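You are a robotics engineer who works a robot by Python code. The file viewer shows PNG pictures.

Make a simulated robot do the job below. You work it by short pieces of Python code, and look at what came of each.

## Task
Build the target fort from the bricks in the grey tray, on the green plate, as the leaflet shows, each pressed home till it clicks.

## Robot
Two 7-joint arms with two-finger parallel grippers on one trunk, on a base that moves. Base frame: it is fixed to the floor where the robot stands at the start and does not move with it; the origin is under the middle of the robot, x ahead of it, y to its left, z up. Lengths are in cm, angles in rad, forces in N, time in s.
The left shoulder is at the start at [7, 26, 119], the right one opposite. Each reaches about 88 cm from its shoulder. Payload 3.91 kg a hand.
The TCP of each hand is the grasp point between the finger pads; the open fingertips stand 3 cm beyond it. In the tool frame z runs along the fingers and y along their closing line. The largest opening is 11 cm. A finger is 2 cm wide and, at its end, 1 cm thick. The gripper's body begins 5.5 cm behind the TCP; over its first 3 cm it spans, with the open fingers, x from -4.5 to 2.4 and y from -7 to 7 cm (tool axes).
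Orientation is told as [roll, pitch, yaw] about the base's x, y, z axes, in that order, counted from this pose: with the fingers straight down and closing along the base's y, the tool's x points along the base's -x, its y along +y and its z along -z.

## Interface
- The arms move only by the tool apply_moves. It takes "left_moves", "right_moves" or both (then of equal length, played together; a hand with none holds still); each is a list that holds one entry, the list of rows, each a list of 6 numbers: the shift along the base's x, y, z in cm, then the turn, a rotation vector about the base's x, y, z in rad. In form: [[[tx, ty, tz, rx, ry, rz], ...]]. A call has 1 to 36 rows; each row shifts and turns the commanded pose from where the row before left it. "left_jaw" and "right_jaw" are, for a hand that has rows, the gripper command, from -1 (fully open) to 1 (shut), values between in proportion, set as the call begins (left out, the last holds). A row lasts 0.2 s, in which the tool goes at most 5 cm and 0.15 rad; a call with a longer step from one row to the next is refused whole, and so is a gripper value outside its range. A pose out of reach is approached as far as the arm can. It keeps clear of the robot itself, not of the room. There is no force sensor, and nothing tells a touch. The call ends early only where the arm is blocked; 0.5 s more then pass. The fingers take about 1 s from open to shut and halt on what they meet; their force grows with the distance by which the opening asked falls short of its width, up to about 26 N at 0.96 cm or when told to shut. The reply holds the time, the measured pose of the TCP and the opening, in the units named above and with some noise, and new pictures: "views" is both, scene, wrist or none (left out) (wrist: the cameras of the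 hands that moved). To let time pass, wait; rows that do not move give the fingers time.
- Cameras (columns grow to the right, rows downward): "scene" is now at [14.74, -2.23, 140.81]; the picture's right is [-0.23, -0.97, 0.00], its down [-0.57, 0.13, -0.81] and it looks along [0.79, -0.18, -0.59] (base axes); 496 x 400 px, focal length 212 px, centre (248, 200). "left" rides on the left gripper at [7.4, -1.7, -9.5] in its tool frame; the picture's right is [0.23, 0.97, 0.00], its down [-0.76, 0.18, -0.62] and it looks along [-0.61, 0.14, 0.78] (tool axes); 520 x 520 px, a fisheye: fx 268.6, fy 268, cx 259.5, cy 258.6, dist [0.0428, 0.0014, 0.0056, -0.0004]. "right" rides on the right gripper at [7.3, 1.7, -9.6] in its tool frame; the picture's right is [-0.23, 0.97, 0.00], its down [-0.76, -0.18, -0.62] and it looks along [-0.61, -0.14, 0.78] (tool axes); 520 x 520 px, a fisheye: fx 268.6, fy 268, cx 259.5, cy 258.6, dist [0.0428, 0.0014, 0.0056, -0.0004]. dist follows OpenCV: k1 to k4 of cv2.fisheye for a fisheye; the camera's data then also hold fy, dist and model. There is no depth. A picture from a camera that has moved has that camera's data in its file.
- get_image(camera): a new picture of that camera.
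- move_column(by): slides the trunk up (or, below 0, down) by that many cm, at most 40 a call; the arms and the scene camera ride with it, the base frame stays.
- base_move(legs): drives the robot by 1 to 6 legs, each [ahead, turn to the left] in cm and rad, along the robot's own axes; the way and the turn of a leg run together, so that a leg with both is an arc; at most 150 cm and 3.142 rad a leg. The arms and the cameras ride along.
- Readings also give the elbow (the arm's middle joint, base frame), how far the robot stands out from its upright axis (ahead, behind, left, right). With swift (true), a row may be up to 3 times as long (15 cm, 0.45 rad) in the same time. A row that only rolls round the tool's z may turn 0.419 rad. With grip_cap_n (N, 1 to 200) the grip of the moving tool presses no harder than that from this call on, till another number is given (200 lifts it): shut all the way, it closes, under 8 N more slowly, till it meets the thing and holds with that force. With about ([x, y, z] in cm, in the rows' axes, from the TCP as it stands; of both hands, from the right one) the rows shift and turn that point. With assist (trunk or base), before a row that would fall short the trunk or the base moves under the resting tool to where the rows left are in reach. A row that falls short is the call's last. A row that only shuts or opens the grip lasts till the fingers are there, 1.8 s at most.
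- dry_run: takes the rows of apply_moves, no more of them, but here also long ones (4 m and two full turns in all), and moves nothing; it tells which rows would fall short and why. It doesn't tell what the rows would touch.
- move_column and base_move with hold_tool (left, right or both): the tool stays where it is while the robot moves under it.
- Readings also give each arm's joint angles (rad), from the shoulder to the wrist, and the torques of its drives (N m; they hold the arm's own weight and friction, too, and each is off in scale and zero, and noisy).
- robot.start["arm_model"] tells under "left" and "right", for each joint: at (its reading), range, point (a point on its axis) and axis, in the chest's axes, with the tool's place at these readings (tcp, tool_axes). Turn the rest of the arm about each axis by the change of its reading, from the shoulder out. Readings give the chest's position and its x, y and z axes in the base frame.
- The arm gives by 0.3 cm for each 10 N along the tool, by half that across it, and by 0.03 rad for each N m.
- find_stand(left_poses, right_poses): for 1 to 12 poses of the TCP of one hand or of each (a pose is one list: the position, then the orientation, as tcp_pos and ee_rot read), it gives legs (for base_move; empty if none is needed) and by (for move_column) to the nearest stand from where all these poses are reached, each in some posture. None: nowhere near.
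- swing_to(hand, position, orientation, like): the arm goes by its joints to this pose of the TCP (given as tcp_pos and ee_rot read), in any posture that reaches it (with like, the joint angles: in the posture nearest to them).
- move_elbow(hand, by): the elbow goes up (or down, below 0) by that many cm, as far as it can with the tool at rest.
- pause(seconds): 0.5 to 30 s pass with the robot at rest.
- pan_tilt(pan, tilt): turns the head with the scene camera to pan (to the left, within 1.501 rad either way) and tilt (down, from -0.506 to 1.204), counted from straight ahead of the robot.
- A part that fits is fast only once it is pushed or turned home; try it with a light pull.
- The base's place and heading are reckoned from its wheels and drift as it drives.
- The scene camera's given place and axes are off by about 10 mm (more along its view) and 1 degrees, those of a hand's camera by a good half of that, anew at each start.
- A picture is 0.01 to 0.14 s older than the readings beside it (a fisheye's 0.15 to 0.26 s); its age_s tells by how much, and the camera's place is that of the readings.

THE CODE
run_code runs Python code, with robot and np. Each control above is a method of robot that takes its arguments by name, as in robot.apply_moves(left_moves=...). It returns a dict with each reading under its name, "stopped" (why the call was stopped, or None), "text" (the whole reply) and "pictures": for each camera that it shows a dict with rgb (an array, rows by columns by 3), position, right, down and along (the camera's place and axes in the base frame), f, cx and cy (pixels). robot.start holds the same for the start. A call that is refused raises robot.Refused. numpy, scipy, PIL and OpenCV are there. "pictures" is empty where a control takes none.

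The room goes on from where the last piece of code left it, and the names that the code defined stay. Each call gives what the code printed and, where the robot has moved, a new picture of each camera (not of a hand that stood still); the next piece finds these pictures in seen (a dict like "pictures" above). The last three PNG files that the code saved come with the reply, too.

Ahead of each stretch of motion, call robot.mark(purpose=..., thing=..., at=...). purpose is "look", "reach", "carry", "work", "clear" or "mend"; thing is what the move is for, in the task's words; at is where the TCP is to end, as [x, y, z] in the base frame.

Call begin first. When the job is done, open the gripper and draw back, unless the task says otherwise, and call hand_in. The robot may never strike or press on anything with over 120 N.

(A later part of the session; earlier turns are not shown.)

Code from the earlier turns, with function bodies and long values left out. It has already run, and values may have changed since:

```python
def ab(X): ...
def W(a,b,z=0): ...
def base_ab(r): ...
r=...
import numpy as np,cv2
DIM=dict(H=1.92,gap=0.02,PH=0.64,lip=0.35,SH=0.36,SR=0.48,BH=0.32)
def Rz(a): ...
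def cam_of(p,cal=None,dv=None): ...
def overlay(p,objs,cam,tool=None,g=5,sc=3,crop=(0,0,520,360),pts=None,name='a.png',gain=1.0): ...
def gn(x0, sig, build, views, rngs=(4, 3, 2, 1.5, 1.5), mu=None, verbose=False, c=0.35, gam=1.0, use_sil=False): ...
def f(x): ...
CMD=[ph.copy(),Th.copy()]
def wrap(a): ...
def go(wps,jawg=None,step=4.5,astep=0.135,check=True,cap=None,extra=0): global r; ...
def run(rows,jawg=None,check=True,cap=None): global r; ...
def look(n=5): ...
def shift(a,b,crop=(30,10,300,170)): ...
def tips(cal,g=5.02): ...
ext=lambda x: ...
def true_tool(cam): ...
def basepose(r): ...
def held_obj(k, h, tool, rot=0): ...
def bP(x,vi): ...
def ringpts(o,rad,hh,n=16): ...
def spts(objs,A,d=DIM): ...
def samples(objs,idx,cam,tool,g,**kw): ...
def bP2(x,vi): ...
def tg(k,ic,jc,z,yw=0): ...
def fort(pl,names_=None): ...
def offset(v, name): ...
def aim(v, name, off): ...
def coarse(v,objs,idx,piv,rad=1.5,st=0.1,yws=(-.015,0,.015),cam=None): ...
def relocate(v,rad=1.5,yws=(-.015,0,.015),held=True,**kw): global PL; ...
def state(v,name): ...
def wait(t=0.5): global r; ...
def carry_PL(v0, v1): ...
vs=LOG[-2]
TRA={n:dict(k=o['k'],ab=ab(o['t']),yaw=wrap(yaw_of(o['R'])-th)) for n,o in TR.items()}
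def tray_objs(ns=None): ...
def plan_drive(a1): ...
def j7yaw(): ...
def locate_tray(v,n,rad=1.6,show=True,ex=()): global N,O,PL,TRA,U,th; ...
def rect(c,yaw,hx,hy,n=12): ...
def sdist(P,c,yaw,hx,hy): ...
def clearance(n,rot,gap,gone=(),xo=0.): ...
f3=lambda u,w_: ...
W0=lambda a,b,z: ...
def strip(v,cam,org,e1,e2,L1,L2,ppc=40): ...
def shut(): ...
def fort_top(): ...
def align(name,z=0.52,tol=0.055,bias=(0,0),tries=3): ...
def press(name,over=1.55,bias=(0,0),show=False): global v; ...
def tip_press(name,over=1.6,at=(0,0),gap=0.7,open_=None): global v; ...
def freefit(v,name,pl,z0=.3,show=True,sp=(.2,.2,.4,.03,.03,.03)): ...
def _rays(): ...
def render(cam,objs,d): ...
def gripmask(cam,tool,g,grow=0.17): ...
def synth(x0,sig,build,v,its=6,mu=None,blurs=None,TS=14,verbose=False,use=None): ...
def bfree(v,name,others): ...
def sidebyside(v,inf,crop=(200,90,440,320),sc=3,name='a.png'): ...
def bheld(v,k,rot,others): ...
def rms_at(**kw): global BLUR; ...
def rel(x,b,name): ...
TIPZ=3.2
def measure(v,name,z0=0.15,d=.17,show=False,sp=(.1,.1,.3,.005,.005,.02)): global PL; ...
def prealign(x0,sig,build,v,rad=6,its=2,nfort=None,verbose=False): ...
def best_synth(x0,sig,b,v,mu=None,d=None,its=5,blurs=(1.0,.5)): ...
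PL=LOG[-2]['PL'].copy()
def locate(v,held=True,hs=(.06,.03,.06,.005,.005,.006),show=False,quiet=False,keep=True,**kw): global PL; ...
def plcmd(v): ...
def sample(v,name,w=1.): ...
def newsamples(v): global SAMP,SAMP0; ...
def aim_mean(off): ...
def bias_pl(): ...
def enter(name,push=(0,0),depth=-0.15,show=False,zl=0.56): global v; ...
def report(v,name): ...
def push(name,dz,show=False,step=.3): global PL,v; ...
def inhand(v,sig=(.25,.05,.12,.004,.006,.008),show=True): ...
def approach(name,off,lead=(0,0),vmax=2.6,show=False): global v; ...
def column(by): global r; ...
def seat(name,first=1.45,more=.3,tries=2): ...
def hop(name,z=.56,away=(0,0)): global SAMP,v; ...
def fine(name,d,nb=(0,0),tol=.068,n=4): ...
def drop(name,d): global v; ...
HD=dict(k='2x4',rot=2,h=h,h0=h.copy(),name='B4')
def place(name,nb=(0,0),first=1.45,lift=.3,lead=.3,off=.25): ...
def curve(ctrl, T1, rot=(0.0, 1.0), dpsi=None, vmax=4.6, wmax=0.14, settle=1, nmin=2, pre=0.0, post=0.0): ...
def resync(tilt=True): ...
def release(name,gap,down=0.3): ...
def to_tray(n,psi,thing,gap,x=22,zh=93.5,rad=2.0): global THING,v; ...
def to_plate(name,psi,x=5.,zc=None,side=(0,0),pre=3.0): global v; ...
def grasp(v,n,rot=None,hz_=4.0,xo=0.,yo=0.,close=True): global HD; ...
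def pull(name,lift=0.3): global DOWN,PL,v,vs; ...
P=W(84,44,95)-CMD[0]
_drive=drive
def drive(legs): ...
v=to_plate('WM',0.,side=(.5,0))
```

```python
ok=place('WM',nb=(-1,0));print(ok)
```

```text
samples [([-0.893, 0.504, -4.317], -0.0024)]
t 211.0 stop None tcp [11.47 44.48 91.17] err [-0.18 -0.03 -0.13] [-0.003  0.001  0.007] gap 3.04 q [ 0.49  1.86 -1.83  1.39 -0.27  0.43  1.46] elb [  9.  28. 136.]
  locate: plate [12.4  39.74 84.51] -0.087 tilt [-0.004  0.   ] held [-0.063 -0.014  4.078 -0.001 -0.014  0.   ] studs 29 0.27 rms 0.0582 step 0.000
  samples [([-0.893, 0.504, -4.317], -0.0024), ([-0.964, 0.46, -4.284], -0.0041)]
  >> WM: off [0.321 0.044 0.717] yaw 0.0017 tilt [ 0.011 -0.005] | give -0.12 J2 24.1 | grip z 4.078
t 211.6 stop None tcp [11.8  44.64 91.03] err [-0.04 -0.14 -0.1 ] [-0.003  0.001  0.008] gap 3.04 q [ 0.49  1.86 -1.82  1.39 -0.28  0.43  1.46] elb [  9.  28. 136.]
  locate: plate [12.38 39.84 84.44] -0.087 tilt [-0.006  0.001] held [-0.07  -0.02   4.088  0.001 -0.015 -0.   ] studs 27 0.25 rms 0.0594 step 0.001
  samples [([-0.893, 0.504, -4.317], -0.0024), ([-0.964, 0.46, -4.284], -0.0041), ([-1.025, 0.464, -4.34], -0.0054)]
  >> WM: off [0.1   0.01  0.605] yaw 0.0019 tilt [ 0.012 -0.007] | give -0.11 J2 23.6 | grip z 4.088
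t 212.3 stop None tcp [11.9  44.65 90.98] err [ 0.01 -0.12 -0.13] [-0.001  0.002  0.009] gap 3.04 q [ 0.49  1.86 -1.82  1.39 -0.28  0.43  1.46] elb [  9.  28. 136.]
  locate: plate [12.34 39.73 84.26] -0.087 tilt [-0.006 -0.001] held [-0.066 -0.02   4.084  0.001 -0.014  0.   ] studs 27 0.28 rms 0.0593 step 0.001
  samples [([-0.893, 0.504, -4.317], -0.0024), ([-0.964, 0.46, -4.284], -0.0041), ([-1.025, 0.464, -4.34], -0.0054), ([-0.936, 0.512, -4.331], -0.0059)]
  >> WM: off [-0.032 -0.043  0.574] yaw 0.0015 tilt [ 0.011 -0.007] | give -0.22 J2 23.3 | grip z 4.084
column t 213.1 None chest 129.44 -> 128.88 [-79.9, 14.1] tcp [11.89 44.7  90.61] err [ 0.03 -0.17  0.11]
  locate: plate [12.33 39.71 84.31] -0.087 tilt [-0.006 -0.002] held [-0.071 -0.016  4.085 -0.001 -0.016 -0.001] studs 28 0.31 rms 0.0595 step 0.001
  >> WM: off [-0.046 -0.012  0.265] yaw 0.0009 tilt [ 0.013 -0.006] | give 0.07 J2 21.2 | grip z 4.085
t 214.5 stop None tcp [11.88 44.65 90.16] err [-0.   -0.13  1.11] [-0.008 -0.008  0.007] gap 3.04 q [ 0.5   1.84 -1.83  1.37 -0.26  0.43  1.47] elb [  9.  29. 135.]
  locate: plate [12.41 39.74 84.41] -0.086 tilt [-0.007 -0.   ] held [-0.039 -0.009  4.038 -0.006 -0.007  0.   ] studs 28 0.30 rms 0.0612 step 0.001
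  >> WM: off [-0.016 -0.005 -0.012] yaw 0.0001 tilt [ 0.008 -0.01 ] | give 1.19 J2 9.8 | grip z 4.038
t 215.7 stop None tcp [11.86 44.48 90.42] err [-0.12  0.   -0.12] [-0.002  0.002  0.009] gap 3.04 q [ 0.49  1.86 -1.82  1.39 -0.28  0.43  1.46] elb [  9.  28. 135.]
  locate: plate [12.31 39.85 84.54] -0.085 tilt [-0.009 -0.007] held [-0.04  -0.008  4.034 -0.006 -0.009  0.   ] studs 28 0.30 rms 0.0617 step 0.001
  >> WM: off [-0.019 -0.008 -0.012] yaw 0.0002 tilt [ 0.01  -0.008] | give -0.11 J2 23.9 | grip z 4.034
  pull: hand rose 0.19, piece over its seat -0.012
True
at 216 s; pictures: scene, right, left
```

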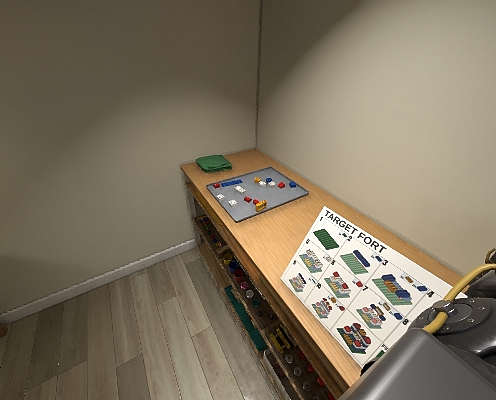

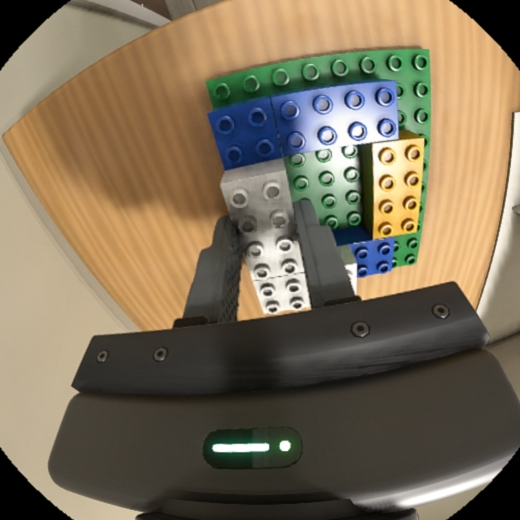

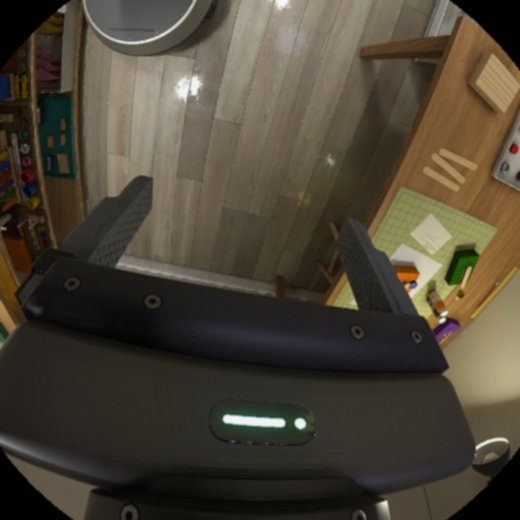

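```python
release('WM',4.4,down=DOWN)
v=to_tray('W1',TRA['W1']['yaw']+1.5*np.pi,"white 2x4 brick",7.8,x=28)
print(clearance('W1',1,7.8))
```

```text
t 216.3 stop None tcp [12.01 44.57 90.33] err [0.05 0.01 0.08] [-0.004 -0.006  0.009] gap 3.04 q [ 0.49  1.86 -1.83  1.39 -0.27  0.42  1.46] elb [  9.  28. 135.]
t 217.0 stop None tcp [11.95 44.59 90.14] err [ 0.02 -0.04 -0.11] [-0.003  0.003  0.009] gap 4.44 q [ 0.49  1.85 -1.82  1.38 -0.28  0.42  1.46] elb [  9.  28. 135.]
t 220.3 stop None tcp [29.91 36.05 93.42] err [ 0.01  0.01 -0.08] [-0.002  0.002 -0.005] gap 4.44 q [ 0.02  1.84 -0.89  1.65 -0.69  0.21 -0.09] elb [ 15.  28. 137.]
drive t 224.7 None base [ 78.421 -34.27   -0.   ] tcp [102.    36.3   93.29] err [-0.16 -0.19 -0.21] [ 0.001 -0.001 -0.008]
t 226.2 stop None tcp [106.24  20.77  93.45] err [-0.05 -0.11 -0.05] [ 0.     0.001 -0.013] gap 7.73 q [ 0.03  1.67 -0.53  2.09 -1.08 -0.14  0.32] elb [ 88.  29. 131.]
tray: coarse 0.70/0.52 shift [-0.268 -0.756 -0.042 -0.007] tilt [-0.0017 -0.0047] own [-0.015  0.022  0.004] max other [0.015 0.022 0.005] n 964 med 0.20 inl 0.84 base [ 78.655 -34.53    0.007]
(2.51, 'r2')
at 226 s; pictures: scene, right, left, o.png
```

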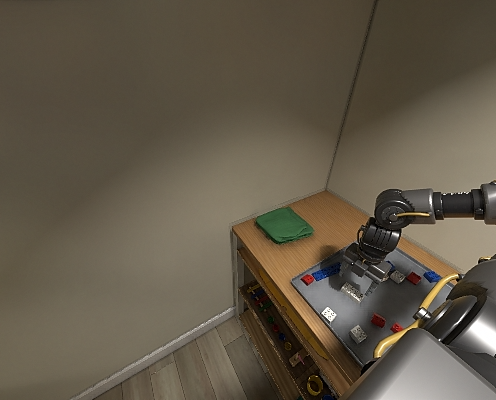

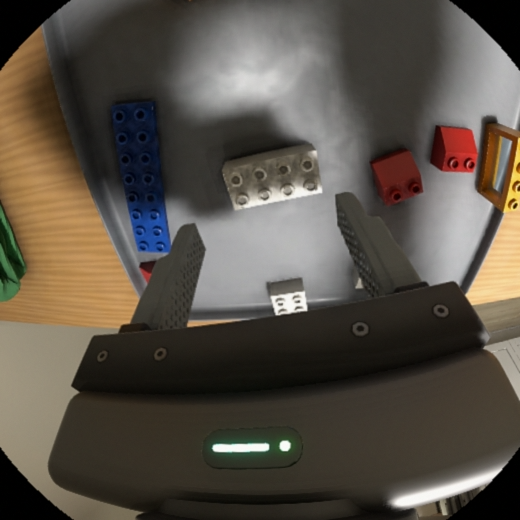

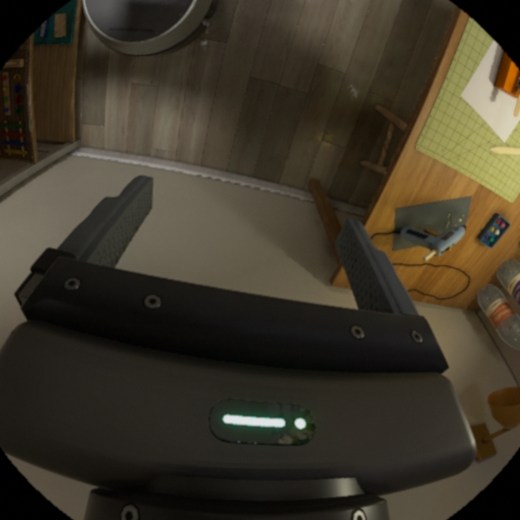

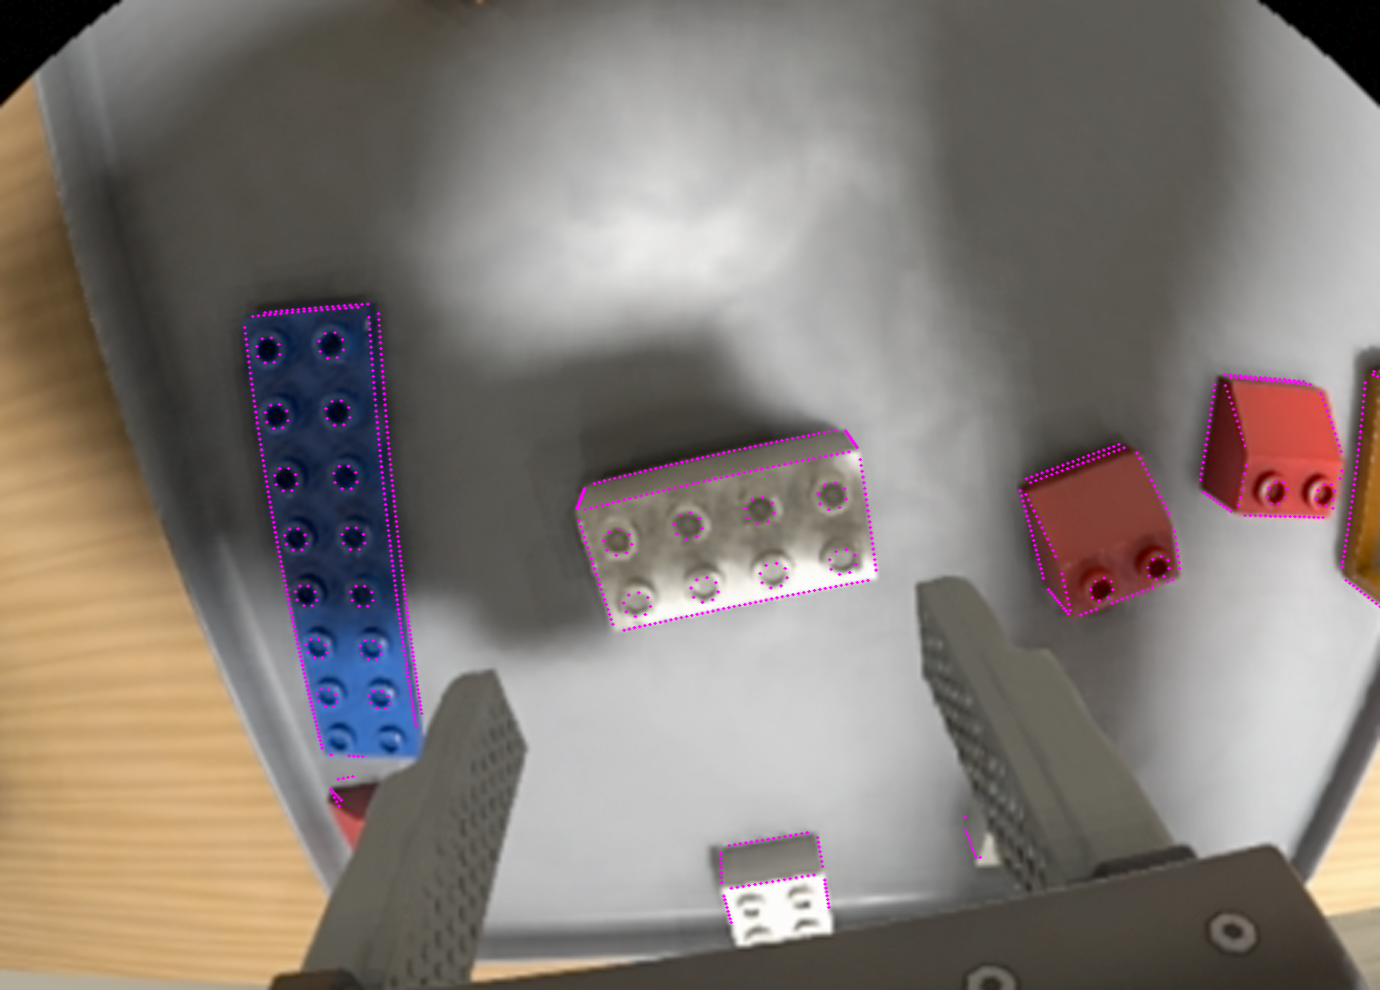

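```python
v=grasp(v,'W1',1)
v=to_plate('WR',0.,side=(.5,0))
```

```text
grasp shift [-0.1  -0.92 -5.34] turn 0.007 rot 1
t 227.3 stop None tcp [106.33  20.91  88.13] err [-0.07 -0.02 -0.03] [-0.001  0.004 -0.007] gap 7.73 q [-0.01  1.58 -0.59  1.98 -1.01 -0.22  0.2 ] elb [ 88.  29. 127.]
t 228.4 stop None tcp [106.38  20.89  88.15] err [-0.04  0.03 -0.01] [-0.001  0.004 -0.007] gap 6.23 q [-0.01  1.58 -0.59  1.98 -1.01 -0.22  0.21] elb [ 88.  29. 127.]
in hand: edges [-0.163 -0.012  4.037 -0.    -0.     0.005] n 238 med 0.23 inl 0.87 | render [-0.141 -0.011  4.01  -0.001 -0.009  0.004] rms 0.048 gap 6.23
t 232.0 stop None tcp [84.4  42.29 94.79] err [-0.09  0.03 -0.06] [-0.005  0.002  0.   ] gap 6.23 q [ 0.38  1.99 -1.71  1.56 -0.28  0.39  1.48] elb [ 81.  27. 140.]
drive t 236.3 None base [  0.682 -34.514  -0.014] tcp [ 5.75 42.89 94.8 ] err [ 0.96  0.17 -0.05] [-0.004 -0.001  0.003]
t 236.8 tcp [ 5.72 42.88 94.8 ] err [ 0.93  0.16 -0.05]
coarse [ 0.4 -0.2] 0 score 0.83 next 0.59
  locate: plate [12.56 40.31 84.36] -0.085 tilt [-0.003 -0.006] held [-0.181 -0.033  4.067  0.006 -0.012  0.004] studs 12 0.19 rms 0.0551 step 0.001
  offset [ 1.563 -0.211  4.411] yaw -0.0101 tilt [ 0.0148 -0.0153] | cmd-true z 0.10 torq [-0.55, 23.57, 2.16, -3.01, -0.22, -0.11, 0.05]
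at 237 s; pictures: scene, right, left, h.png, o.png
```

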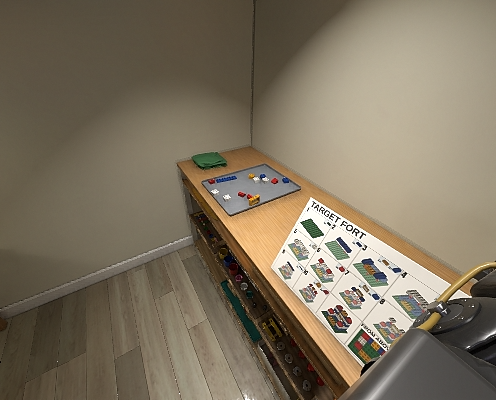

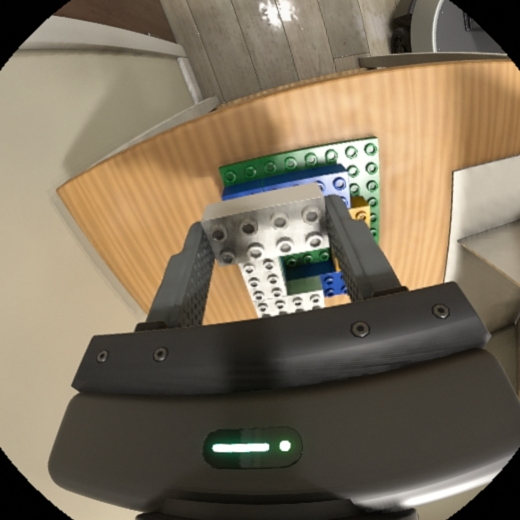

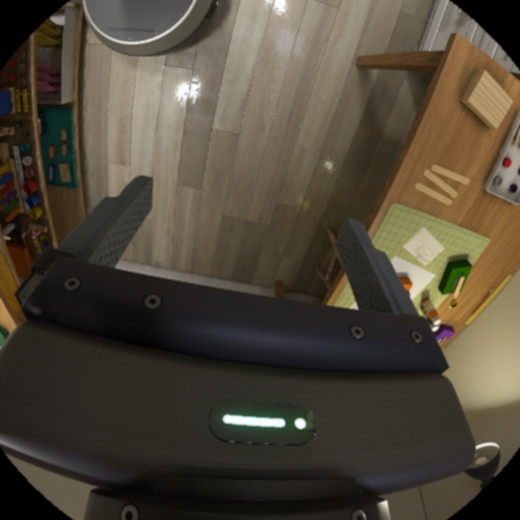

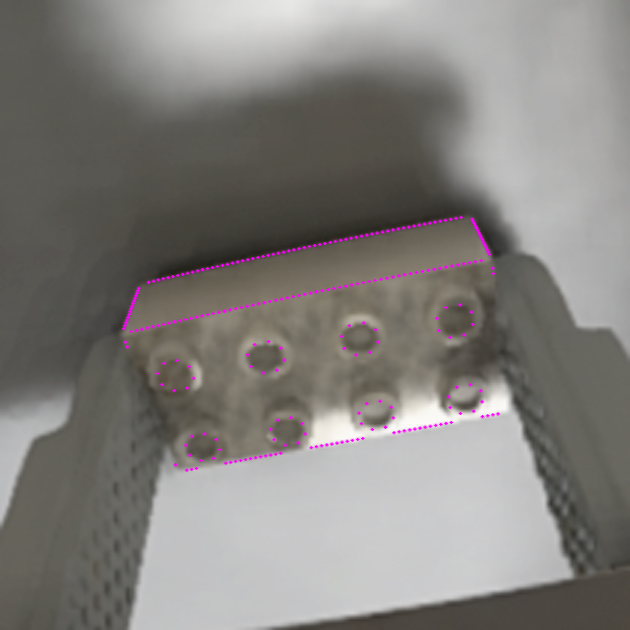

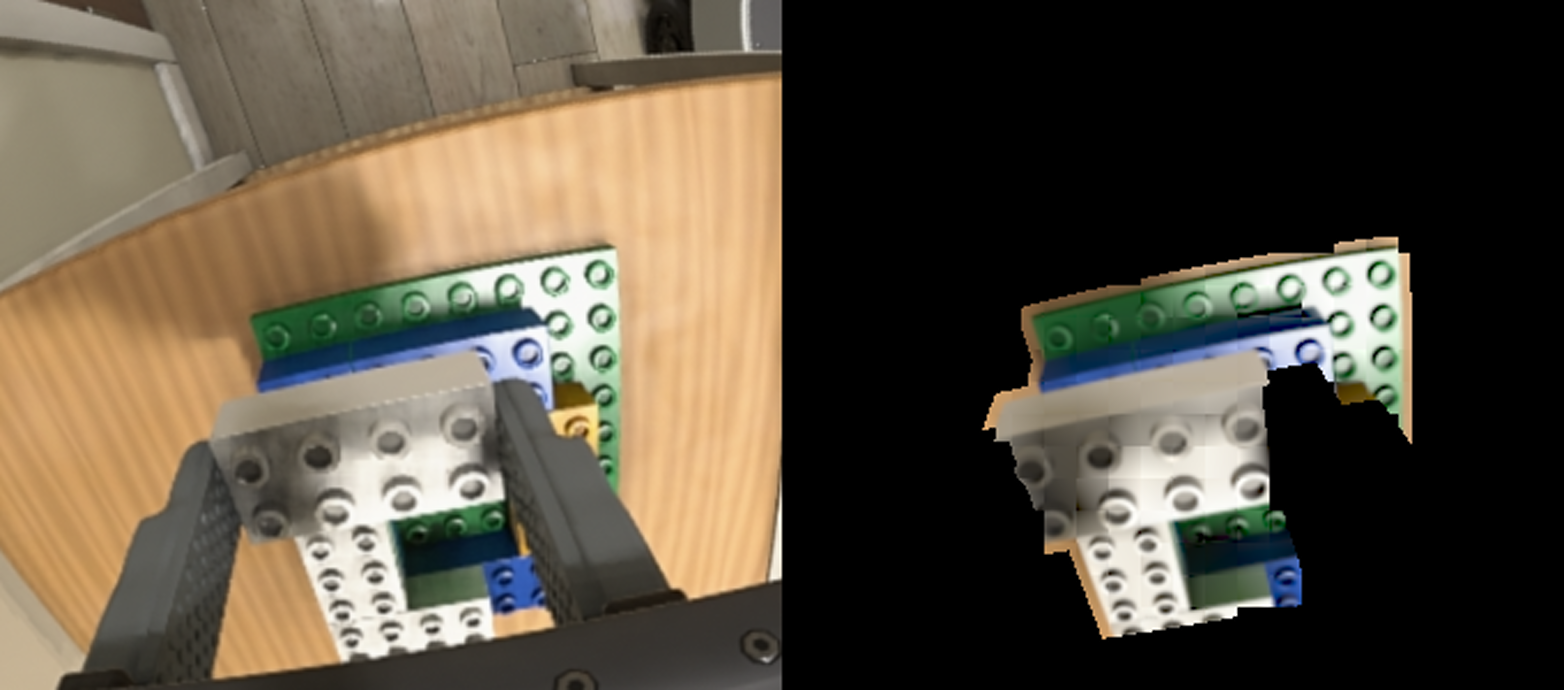

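```python
ok=place('WR',nb=(-1,0));print(ok)
```

```text
samples [([-1.563, 0.211, -4.411], 0.0101)]
t 238.0 stop None tcp [ 6.94 43.19 91.28] err [-0.11 -0.01  0.13] [-0.004 -0.003  0.002] gap 6.23 q [ 0.39  1.89 -1.73  1.49 -0.26  0.37  1.49] elb [  3.  28. 137.]
  locate: plate [12.46 40.3  84.36] -0.086 tilt [-0.005 -0.001] held [-0.188 -0.024  4.069  0.003 -0.015  0.004] studs 10 0.15 rms 0.0551 step 0.001
  samples [([-1.563, 0.211, -4.411], 0.0101), ([-1.463, 0.16, -4.384], 0.0107)]
  >> WR: off [0.151 0.051 0.723] yaw -0.0006 tilt [ 0.015 -0.011] | give 0.00 J2 25.0 | grip z 4.069
t 238.6 stop None tcp [ 7.19 43.26 90.87] err [ 0.   -0.04 -0.11] [-0.003 -0.002  0.002] gap 6.23 q [ 0.39  1.89 -1.73  1.49 -0.26  0.37  1.49] elb [  4.  28. 137.]
  locate: plate [12.42 40.35 84.45] -0.087 tilt [-0.004 -0.002] held [-0.192 -0.03   4.068  0.005 -0.018  0.005] studs 10 0.20 rms 0.0560 step 0.001
  samples [([-1.563, 0.211, -4.411], 0.0101), ([-1.463, 0.16, -4.384], 0.0107), ([-1.436, 0.161, -4.402], 0.0126)]
  >> WR: off [-0.046  0.015  0.569] yaw -0.0021 tilt [ 0.019 -0.014] | give -0.06 J2 24.9 | grip z 4.068
column t 239.2 None chest 128.95 -> 128.36 [-79.3, 14.7] tcp [ 7.21 43.24 90.62] err [ 0.01 -0.01  0.24]
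  locate: plate [12.39 40.44 84.31] -0.084 tilt [-0.005 -0.002] held [-0.192 -0.024  4.066  0.003 -0.018  0.005] studs 11 0.13 rms 0.0542 step 0.001
  >> WR: off [-0.062 -0.012  0.226] yaw -0.0041 tilt [ 0.019 -0.013] | give 0.17 J2 22.0 | grip z 4.066
t 240.7 stop None tcp [ 7.36 43.17 90.21] err [0.09 0.13 1.28] [-0.009 -0.008  0.002] gap 6.23 q [ 0.4   1.87 -1.74  1.47 -0.25  0.37  1.5 ] elb [  4.  28. 136.]
  locate: plate [12.39 40.44 84.48] -0.084 tilt [-0.005 -0.004] held [-0.195 -0.028  4.02  -0.001 -0.02   0.006] studs 11 0.15 rms 0.0569 step 0.001
  >> WR: off [-0.074  0.011 -0.075] yaw -0.0038 tilt [ 0.025 -0.017] | give 1.33 J2 10.9 | grip z 4.020
t 241.9 stop None tcp [ 7.01 43.17 90.44] err [-0.2  -0.07 -0.12] [-0.006  0.001  0.001] gap 6.24 q [ 0.39  1.89 -1.72  1.49 -0.27  0.37  1.49] elb [  3.  28. 137.]
  locate: plate [12.29 40.32 84.73] -0.085 tilt [-0.009 -0.012] held [-0.19  -0.03   4.027 -0.    -0.016  0.006] studs 11 0.21 rms 0.0556 step 0.002
  >> WR: off [-0.068  0.013 -0.081] yaw -0.0037 tilt [ 0.021 -0.017] | give -0.06 J2 24.9 | grip z 4.027
  pull: hand rose 0.24, piece over its seat -0.081
True
at 242 s; pictures: scene, right, left
```

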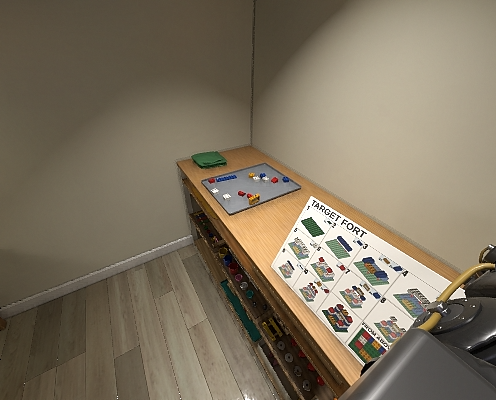

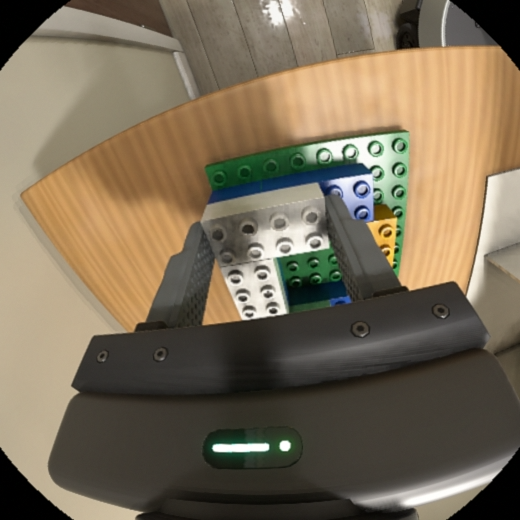

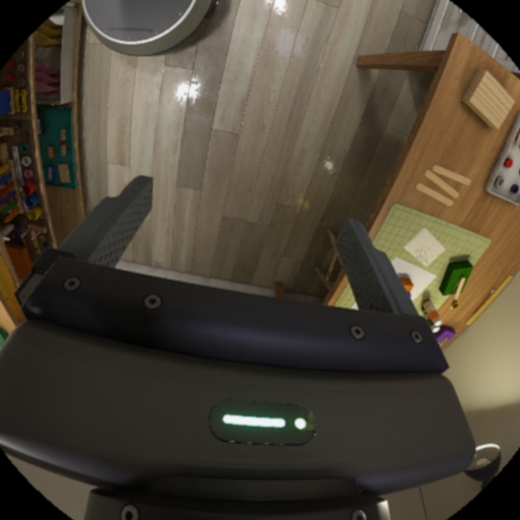

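```python
def inhand(v,sig=(.25,.05,.12,.004,.006,.008),show=True):
    cam=cam_of(v);tool=true_tool(cam)
    def b(x,vi): return cam,[held_obj(HD['k'],x,tool,HD['rot'])],[0],DIM,tool,v['g']+.1
    x,inf=gn(HD['h'],sig,b,[v],rngs=(5,4,3,2,1.5,1.2),mu=HD['h0'])
    z0=HD['h0'][2]+.02;w=.04**2/(.04**2+(.7*inf['sd'][2])**2);z=w*x[2]+(1-w)*z0 if abs(x[2]-z0)<.2 else x[2]
    y=x.copy();y[0]-=.55*(z-x[2]);y[2]=z;y[3:5]=[0,-.011]
    x2,i2=synth(y,(.1,.05,.01,.003,.003,.008),b,v,its=3,mu=y);HD['h']=x2.copy();HD['h0']=np.r_[x2[:2],z,0,-.011,x2[5]]
    print('in hand: edges',x.round(3),'sd z %.3f'%inf['sd'][2],'n',inf['n'],'med %.2f inl %.2f'%(inf['med'],inf['inl']),'| render',x2.round(3),'rms %.3f'%i2['rms'],'gap',v['g'])
    if show: overlay(v,b(x2,0)[1],cam,tool,v['g']+.1,3,(160,110,370,320),name='h.png',gain=1.5)
_locate=locate
def locate(v,hs=(.06,.03,.006,.003,.002,.006),**kw): return _locate(v,hs=hs,**kw)
def approach(name,off,lead=(0,0),vmax=2.6,show=False):
    global v
    newsamples(v);sample(v,name,0.5)
    p,T=aim(v,name,np.array(off)+bias_pl());dz=CMD[0][2]-p[2];ld=Rz(PL[3])@np.r_[lead,0]
    run(curve([p+ld*1.6+[0,0,dz*.95],p+ld*1.6+[0,0,dz*.6],p+ld*.8+[0,0,dz*.2],p],T,rot=(0,.5),vmax=vmax,settle=2,nmin=1))
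    v=locate(look(),show=show);sample(v,name);return report(v,name)
def push(name,dz,show=False,step=.3):
    global v,PL
    n=int(np.ceil(dz/step));run([[0,0,-dz/n,0,0,0]]*n+[[0.]*6]*2,check=False)
    v=locate(look(),hs=(.1,.03,.2,.005,.008,.006),show=show);HD['h0']=HD['h'].copy();return report(v,name)
def reach_ok(n,psi,x,zh=93.5):
    a_,b_=TRA[n]['ab'][:2];a0=base_ab(r)[0];z1=max(zh,PL[2]+fort_top()+TIPZ+1.6);sh=a0-(a_-x)
    dps=psi-j7yaw();P=[CMD[0]+[0,0,3],W(a_+sh-max(x-24,0),max(b_,36),z1),W(a_+sh,b_,zh),W(a_+sh,b_,88.0)]
    rows=[[float(q) for q in p1-p0]+[0,0,float(dps*(i==1))] for i,(p0,p1) in enumerate(zip([CMD[0]]+P[:-1],P))]
    return robot.dry_run(right_moves=[rows])['text'][:150]
release('WR',7.4,down=DOWN)
for x in (28,32,36): print(x,reach_ok('w1',TRA['w1']['yaw']-np.pi/2,x))
```

```text
t 242.5 stop None tcp [ 7.26 43.18 90.27] err [0.02 0.06 0.03] [-0.008 -0.004  0.003] gap 6.24 q [ 0.39  1.88 -1.73  1.49 -0.26  0.36  1.5 ] elb [  3.  28. 136.]
t 243.0 stop None tcp [ 7.2  43.18 90.18] err [-0.03  0.03 -0.06] [-0.008 -0.004  0.002] gap 7.36 q [ 0.4   1.88 -1.73  1.49 -0.26  0.36  1.5 ] elb [  3.  29. 136.]
28 every row is in reach
32 every row is in reach
36 every row is in reach
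at 243 s; pictures: scene, right
```

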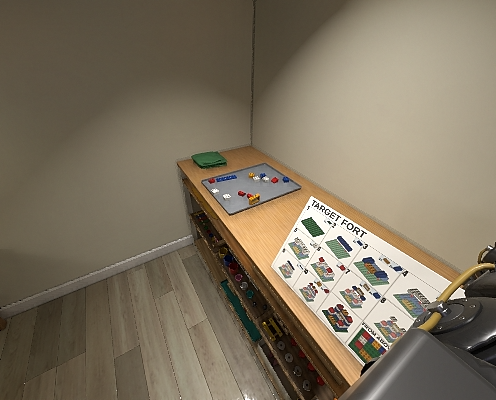

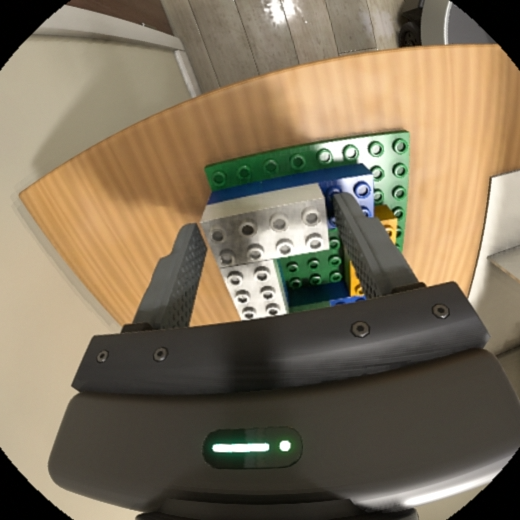

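```python
v=to_tray('w1',TRA['w1']['yaw']-np.pi/2,"white 2x2 brick",4.5,x=33)
print(clearance('w1',1,4.5))
```

```text
t 246.3 stop None tcp [23.51 36.09 93.43] err [-0.06  0.   -0.07] [-0.002  0.003  0.003] gap 7.36 q [-0.03  1.89 -0.89  1.69 -0.63  0.22  0.16] elb [  9.  28. 138.]
drive t 250.0 None base [ 64.266 -33.351  -0.001] tcp [88.   36.68 93.46] err [-0.22  0.23 -0.04] [-0.003  0.004  0.004]
t 252.7 stop None tcp [97.71 11.18 93.46] err [ 0.13  0.1  -0.04] [-0.002  0.003  0.001] gap 4.44 q [ 1.04  1.33 -1.3   2.22 -1.46 -0.24  0.94] elb [ 83.  28. 123.]
tray: coarse 0.63/0.51 shift [ 0.458 -1.607 -0.172  0.   ] tilt [-0.0028 -0.0012] own [-0.008  0.01  -0.001] max other [0.014 0.031 0.007] n 644 med 0.18 inl 0.90 base [ 64.807 -34.937  -0.001]
(3.36, 'w2')
at 253 s; pictures: scene, right, left, o.png
```

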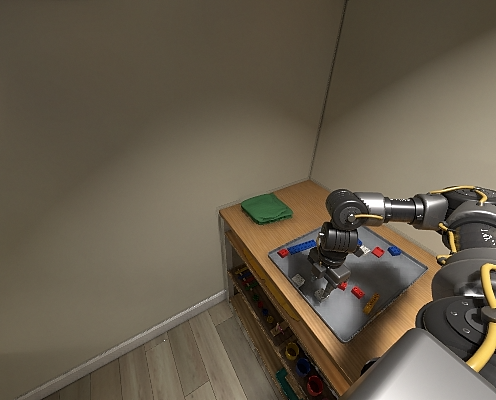

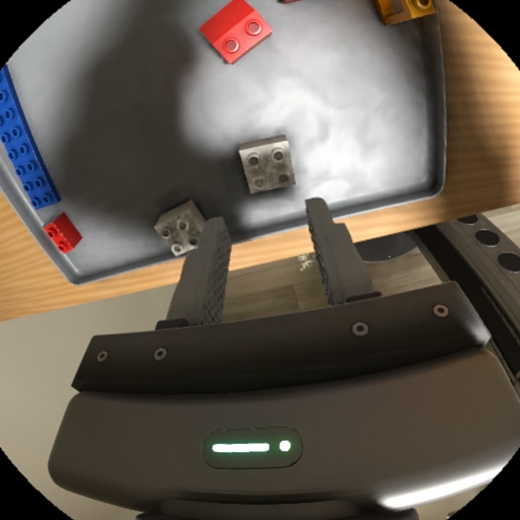

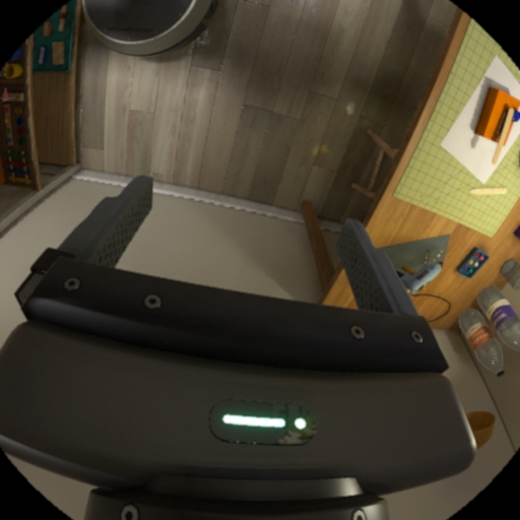

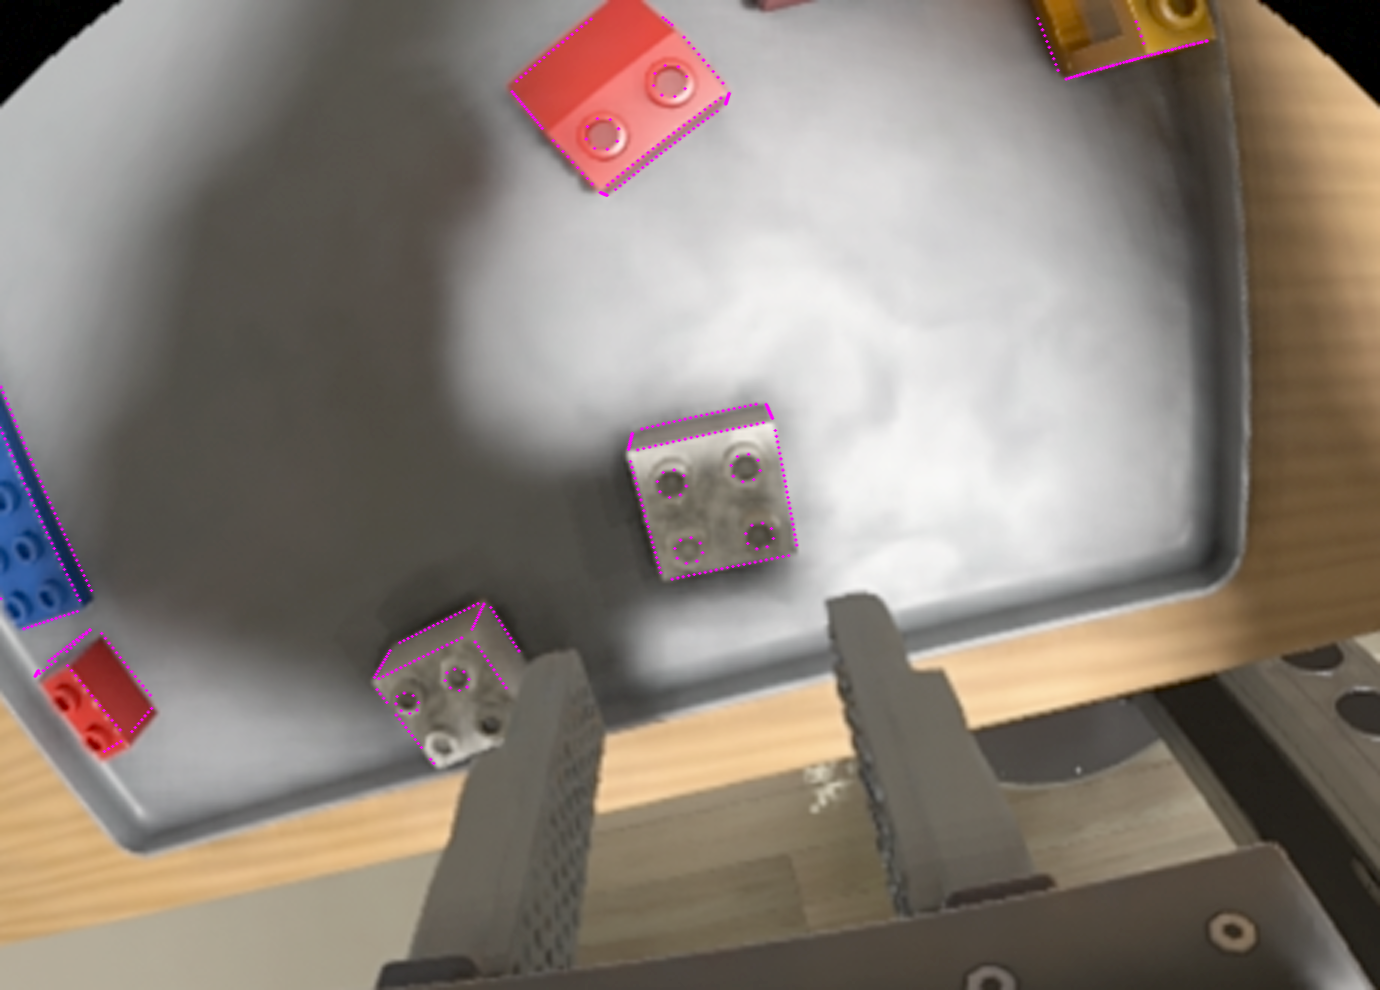

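```python
import inspect
v=grasp(v,'w1',1)
```

```text
grasp shift [ 0.31 -1.74 -5.32] turn -0.005 rot 1
t 253.8 stop None tcp [97.43 11.25 87.96] err [ 0.09  0.01 -0.22] [-0.003  0.004  0.007] gap 4.44 q [ 1.03  1.34 -1.48  2.12 -1.25 -0.32  0.79] elb [ 82.  27. 122.]
t 254.4 stop None tcp [97.44 11.27 87.94] err [ 0.11 -0.   -0.24] [-0.003  0.004  0.007] gap 3.09 q [ 1.03  1.35 -1.48  2.12 -1.25 -0.32  0.79] elb [ 82.  27. 122.]
in hand: edges [-0.132 -0.023  3.98   0.     0.002 -0.002] sd z 0.045 n 139 med 0.15 inl 0.96 | render [-0.142 -0.02   3.992  0.001 -0.011 -0.008] rms 0.046 gap 3.09
at 254 s; pictures: scene, right, h.png
```

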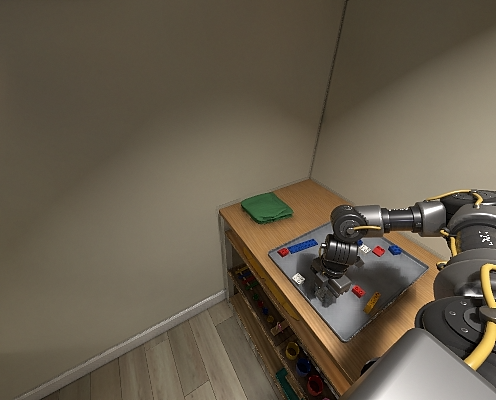

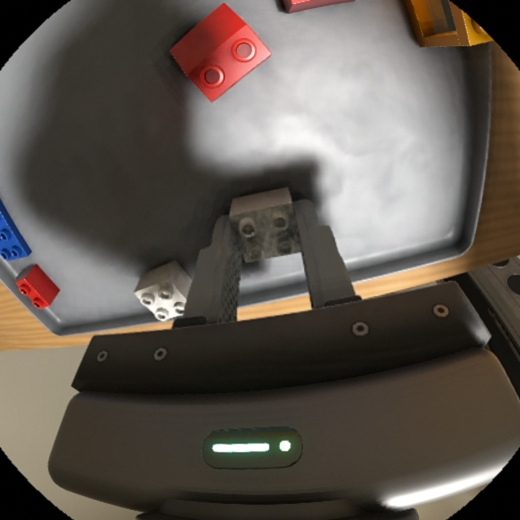

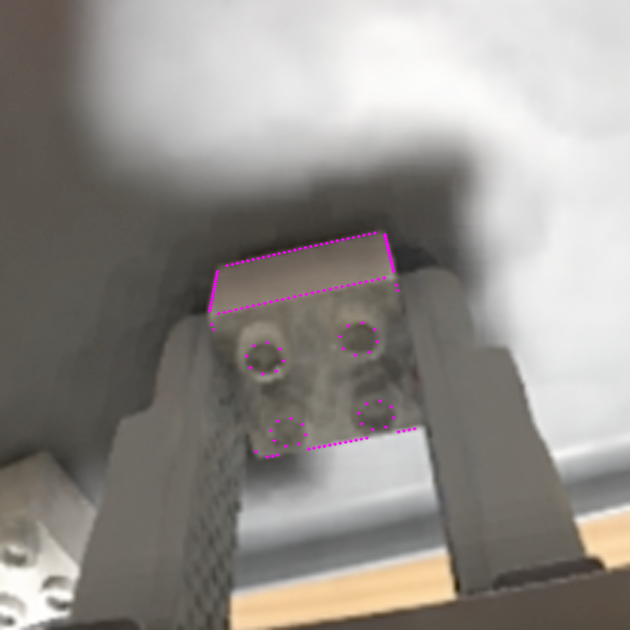

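```python
v=to_plate('wL',np.pi/2,side=(0,-.5))
```

```text
t 257.3 stop None tcp [69.77 38.76 95.01] err [-0.07  0.03  0.18] [-0.     0.004 -0.001] gap 3.03 q [ 1.02  2.11 -1.82  1.66 -0.82  0.21 -0.32] elb [ 57.  25. 136.]
drive t 261.0 None base [ 12.184 -35.02   -0.004] tcp [16.79 38.63 94.92] err [-0.22  0.01  0.09] [-0.001  0.005 -0.006]
t 261.5 tcp [16.75 38.62 94.91] err [-0.25 -0.01  0.08]
coarse [-0.7  1. ] 0 score 0.77 next 0.55
  locate: plate [12.42 39.1  84.39] -0.083 tilt [ 0.001 -0.006] held [-0.148 -0.035  3.994  0.001 -0.009 -0.003] studs 32 0.23 rms 0.0575 step 0.000
  offset [0.568 0.445 4.765] yaw -0.0067 tilt [0.0053 0.0104] | cmd-true z -0.23 torq [-4.08, 12.93, 5.54, -1.94, -0.12, -0.14, 0.02]
at 262 s; pictures: scene, right, left, o.png
```

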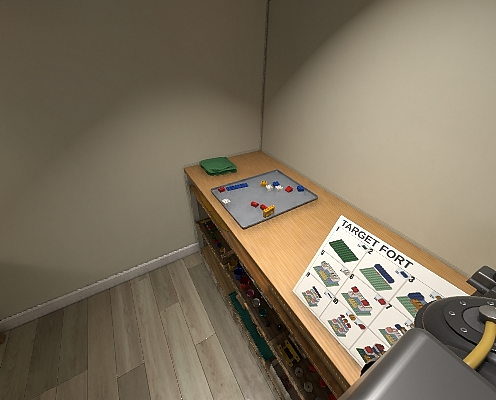

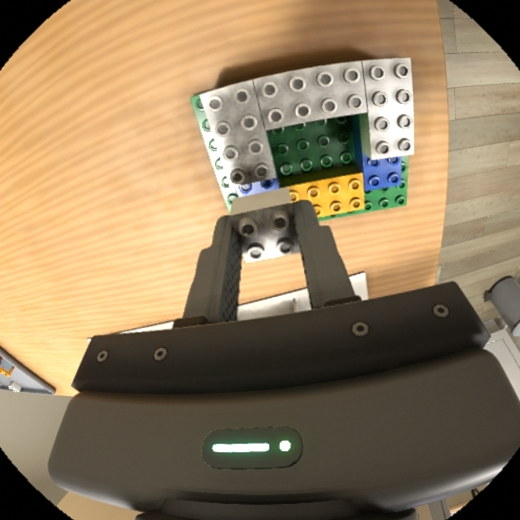

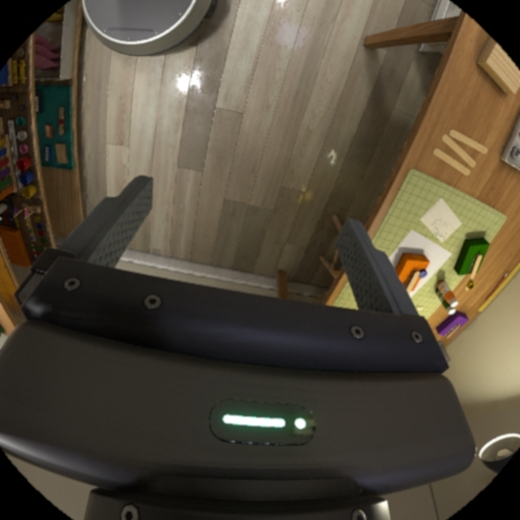

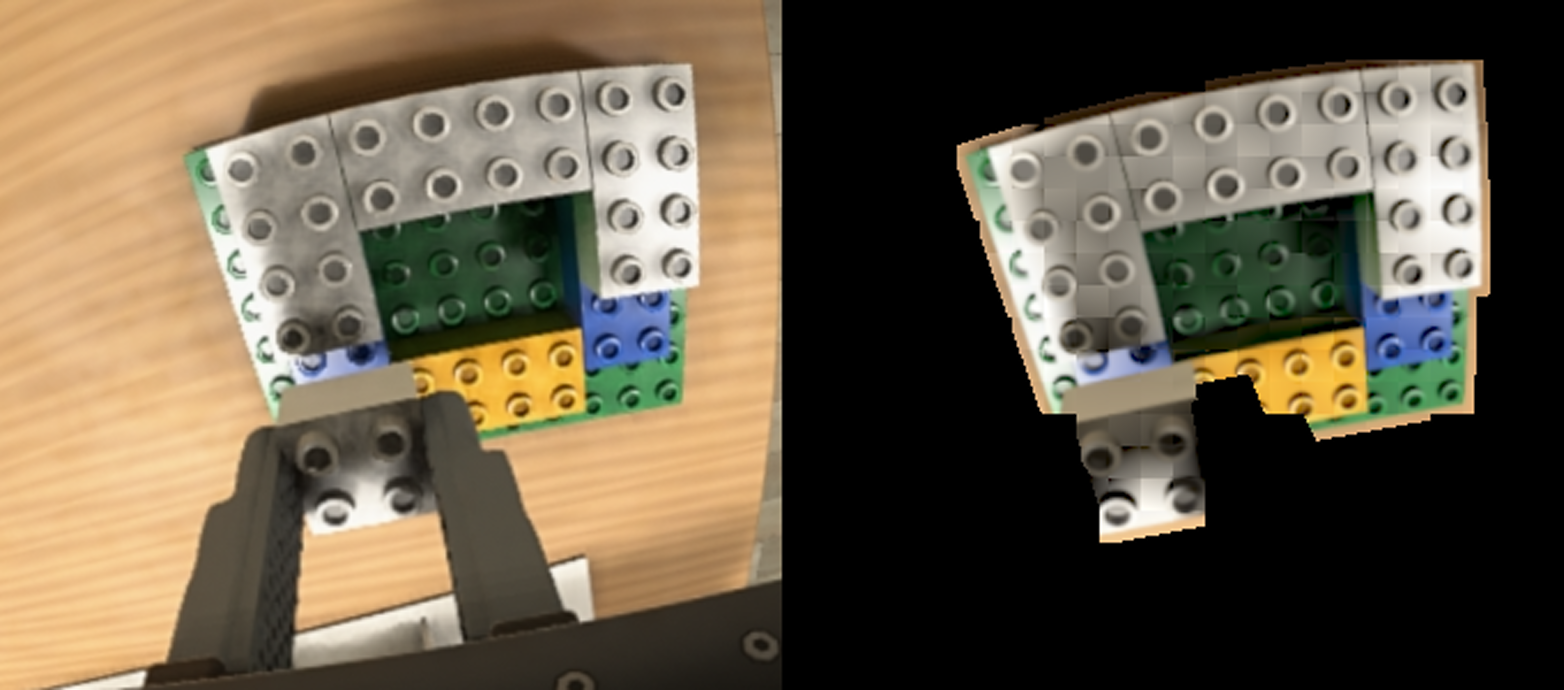

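```python
ok=place('wL',nb=(0,1),first=1.0);print(ok)
```

```text
samples [([-0.568, -0.445, -4.765], 0.0067)]
t 262.7 stop None tcp [17.36 37.89 91.14] err [-0.07  0.02  0.36] [-0.     0.002 -0.004] gap 3.03 q [ 1.07  2.05 -1.95  1.65 -0.73  0.16 -0.29] elb [  6.  25. 134.]
  locate: plate [12.39 38.99 84.4 ] -0.083 tilt [ 0.004 -0.007] held [-0.154 -0.029  3.994  0.    -0.012 -0.004] studs 33 0.26 rms 0.0586 step 0.000
  samples [([-0.568, -0.445, -4.765], 0.0067), ([-0.527, -0.49, -4.827], 0.0035)]
  >> wL: off [-0.042 -0.204  0.813] yaw 0.0033 tilt [0.005 0.015] | give 0.34 J2 12.4 | grip z 3.994
t 263.4 stop None tcp [17.22 38.15 90.91] err [-0.12 -0.08  0.36] [-0.001  0.004 -0.002] gap 3.03 q [ 1.08  2.04 -1.96  1.64 -0.72  0.17 -0.29] elb [  6.  26. 134.]
  locate: plate [12.46 39.05 84.42] -0.083 tilt [ 0.002 -0.005] held [-0.152 -0.028  3.994  0.001 -0.012 -0.004] studs 33 0.29 rms 0.0590 step 0.001
  samples [([-0.568, -0.445, -4.765], 0.0067), ([-0.527, -0.49, -4.827], 0.0035), ([-0.608, -0.402, -4.82], 0.0022)]
  >> wL: off [ 0.068 -0.088  0.573] yaw 0.0024 tilt [0.003 0.014] | give 0.34 J2 11.6 | grip z 3.994
t 264.1 stop None tcp [17.42 38.21 90.87] err [ 0.03 -0.01  0.33] [-0.001  0.003 -0.009] gap 3.03 q [ 1.08  2.04 -1.96  1.63 -0.73  0.17 -0.28] elb [  6.  26. 134.]
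  locate: plate [12.43 39.12 84.35] -0.082 tilt [ 0.002 -0.005] held [-0.153 -0.029  3.994  0.    -0.012 -0.005] studs 33 0.28 rms 0.0604 step 0.000
  samples [([-0.568, -0.445, -4.765], 0.0067), ([-0.527, -0.49, -4.827], 0.0035), ([-0.608, -0.402, -4.82], 0.0022), ([-0.539, -0.402, -4.803], 0.0079)]
  >> wL: off [-0.036 -0.05   0.549] yaw -0.0046 tilt [0.004 0.014] | give 0.28 J2 11.6 | grip z 3.994
column t 264.8 None chest 128.38 -> 127.79 [-78.7, 15.3] tcp [17.32 38.19 90.47] err [-0.06 -0.05  0.51]
  locate: plate [12.41 39.07 84.33] -0.084 tilt [ 0.005 -0.005] held [-0.153 -0.029  3.994  0.001 -0.012 -0.004] studs 33 0.24 rms 0.0598 step 0.000
  >> wL: off [-0.002 -0.085  0.202] yaw -0.0019 tilt [0.003 0.016] | give 0.48 J2 10.0 | grip z 3.994
not entered
False
at 265 s; pictures: scene, right, left
```

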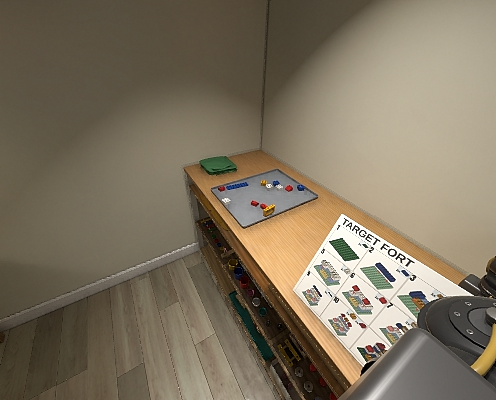

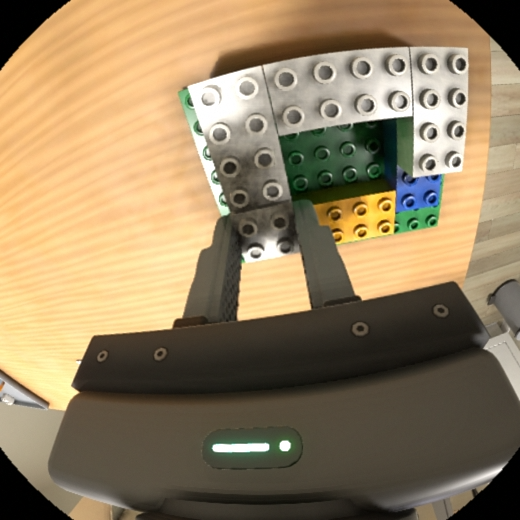

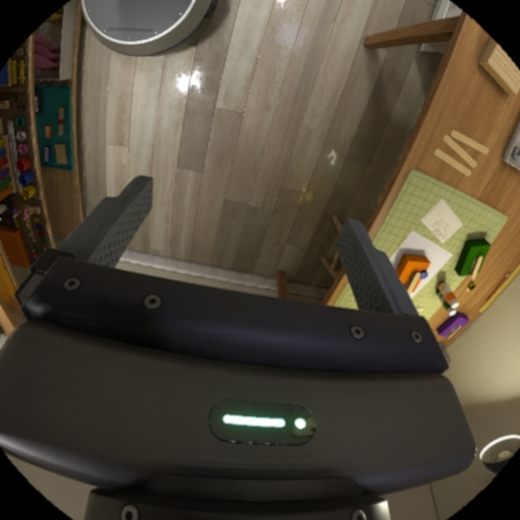

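```python
ok=seat('wL',1.0);print(ok)
if ok: ok=pull('wL');print(ok)
v=locate(v,show=True)
```

```text
t 266.0 stop None tcp [17.37 38.16 90.19] err [-0.04  0.01  1.23] [-0.003  0.001 -0.01 ] gap 3.03 q [ 1.09  2.03 -1.98  1.62 -0.72  0.17 -0.29] elb [  6.  26. 133.]
  locate: plate [12.51 39.11 84.44] -0.087 tilt [ 0.001 -0.004] held [-0.1   -0.025  3.928  0.002 -0.01  -0.005] studs 33 0.26 rms 0.0600 step 0.002
  >> wL: off [ 0.003 -0.033 -0.036] yaw -0.0012 tilt [0.006 0.008] | give 1.24 J2 6.4 | grip z 3.928
True
t 267.3 stop None tcp [17.38 38.13 90.72] err [-0.05  0.04  0.22] [ 0.004  0.002 -0.008] gap 3.03 q [ 1.08  2.05 -1.95  1.64 -0.74  0.17 -0.29] elb [  6.  26. 134.]
  locate: plate [12.53 39.16 84.94] -0.087 tilt [-0.004 -0.005] held [-0.103 -0.027  3.926  0.003 -0.012 -0.004] studs 32 0.27 rms 0.0606 step 0.001
  >> wL: off [ 0.003 -0.037 -0.034] yaw -0.0014 tilt [0.006 0.01 ] | give 0.21 J2 12.7 | grip z 3.926
  pull: hand rose 0.51, piece over its seat -0.034
True
  locate: plate [12.53 39.16 84.94] -0.087 tilt [-0.004 -0.005] held [-0.104 -0.026  3.926  0.003 -0.012 -0.004] studs 32 0.24 rms 0.0606 step 0.001
at 267 s; pictures: scene, o.png
```

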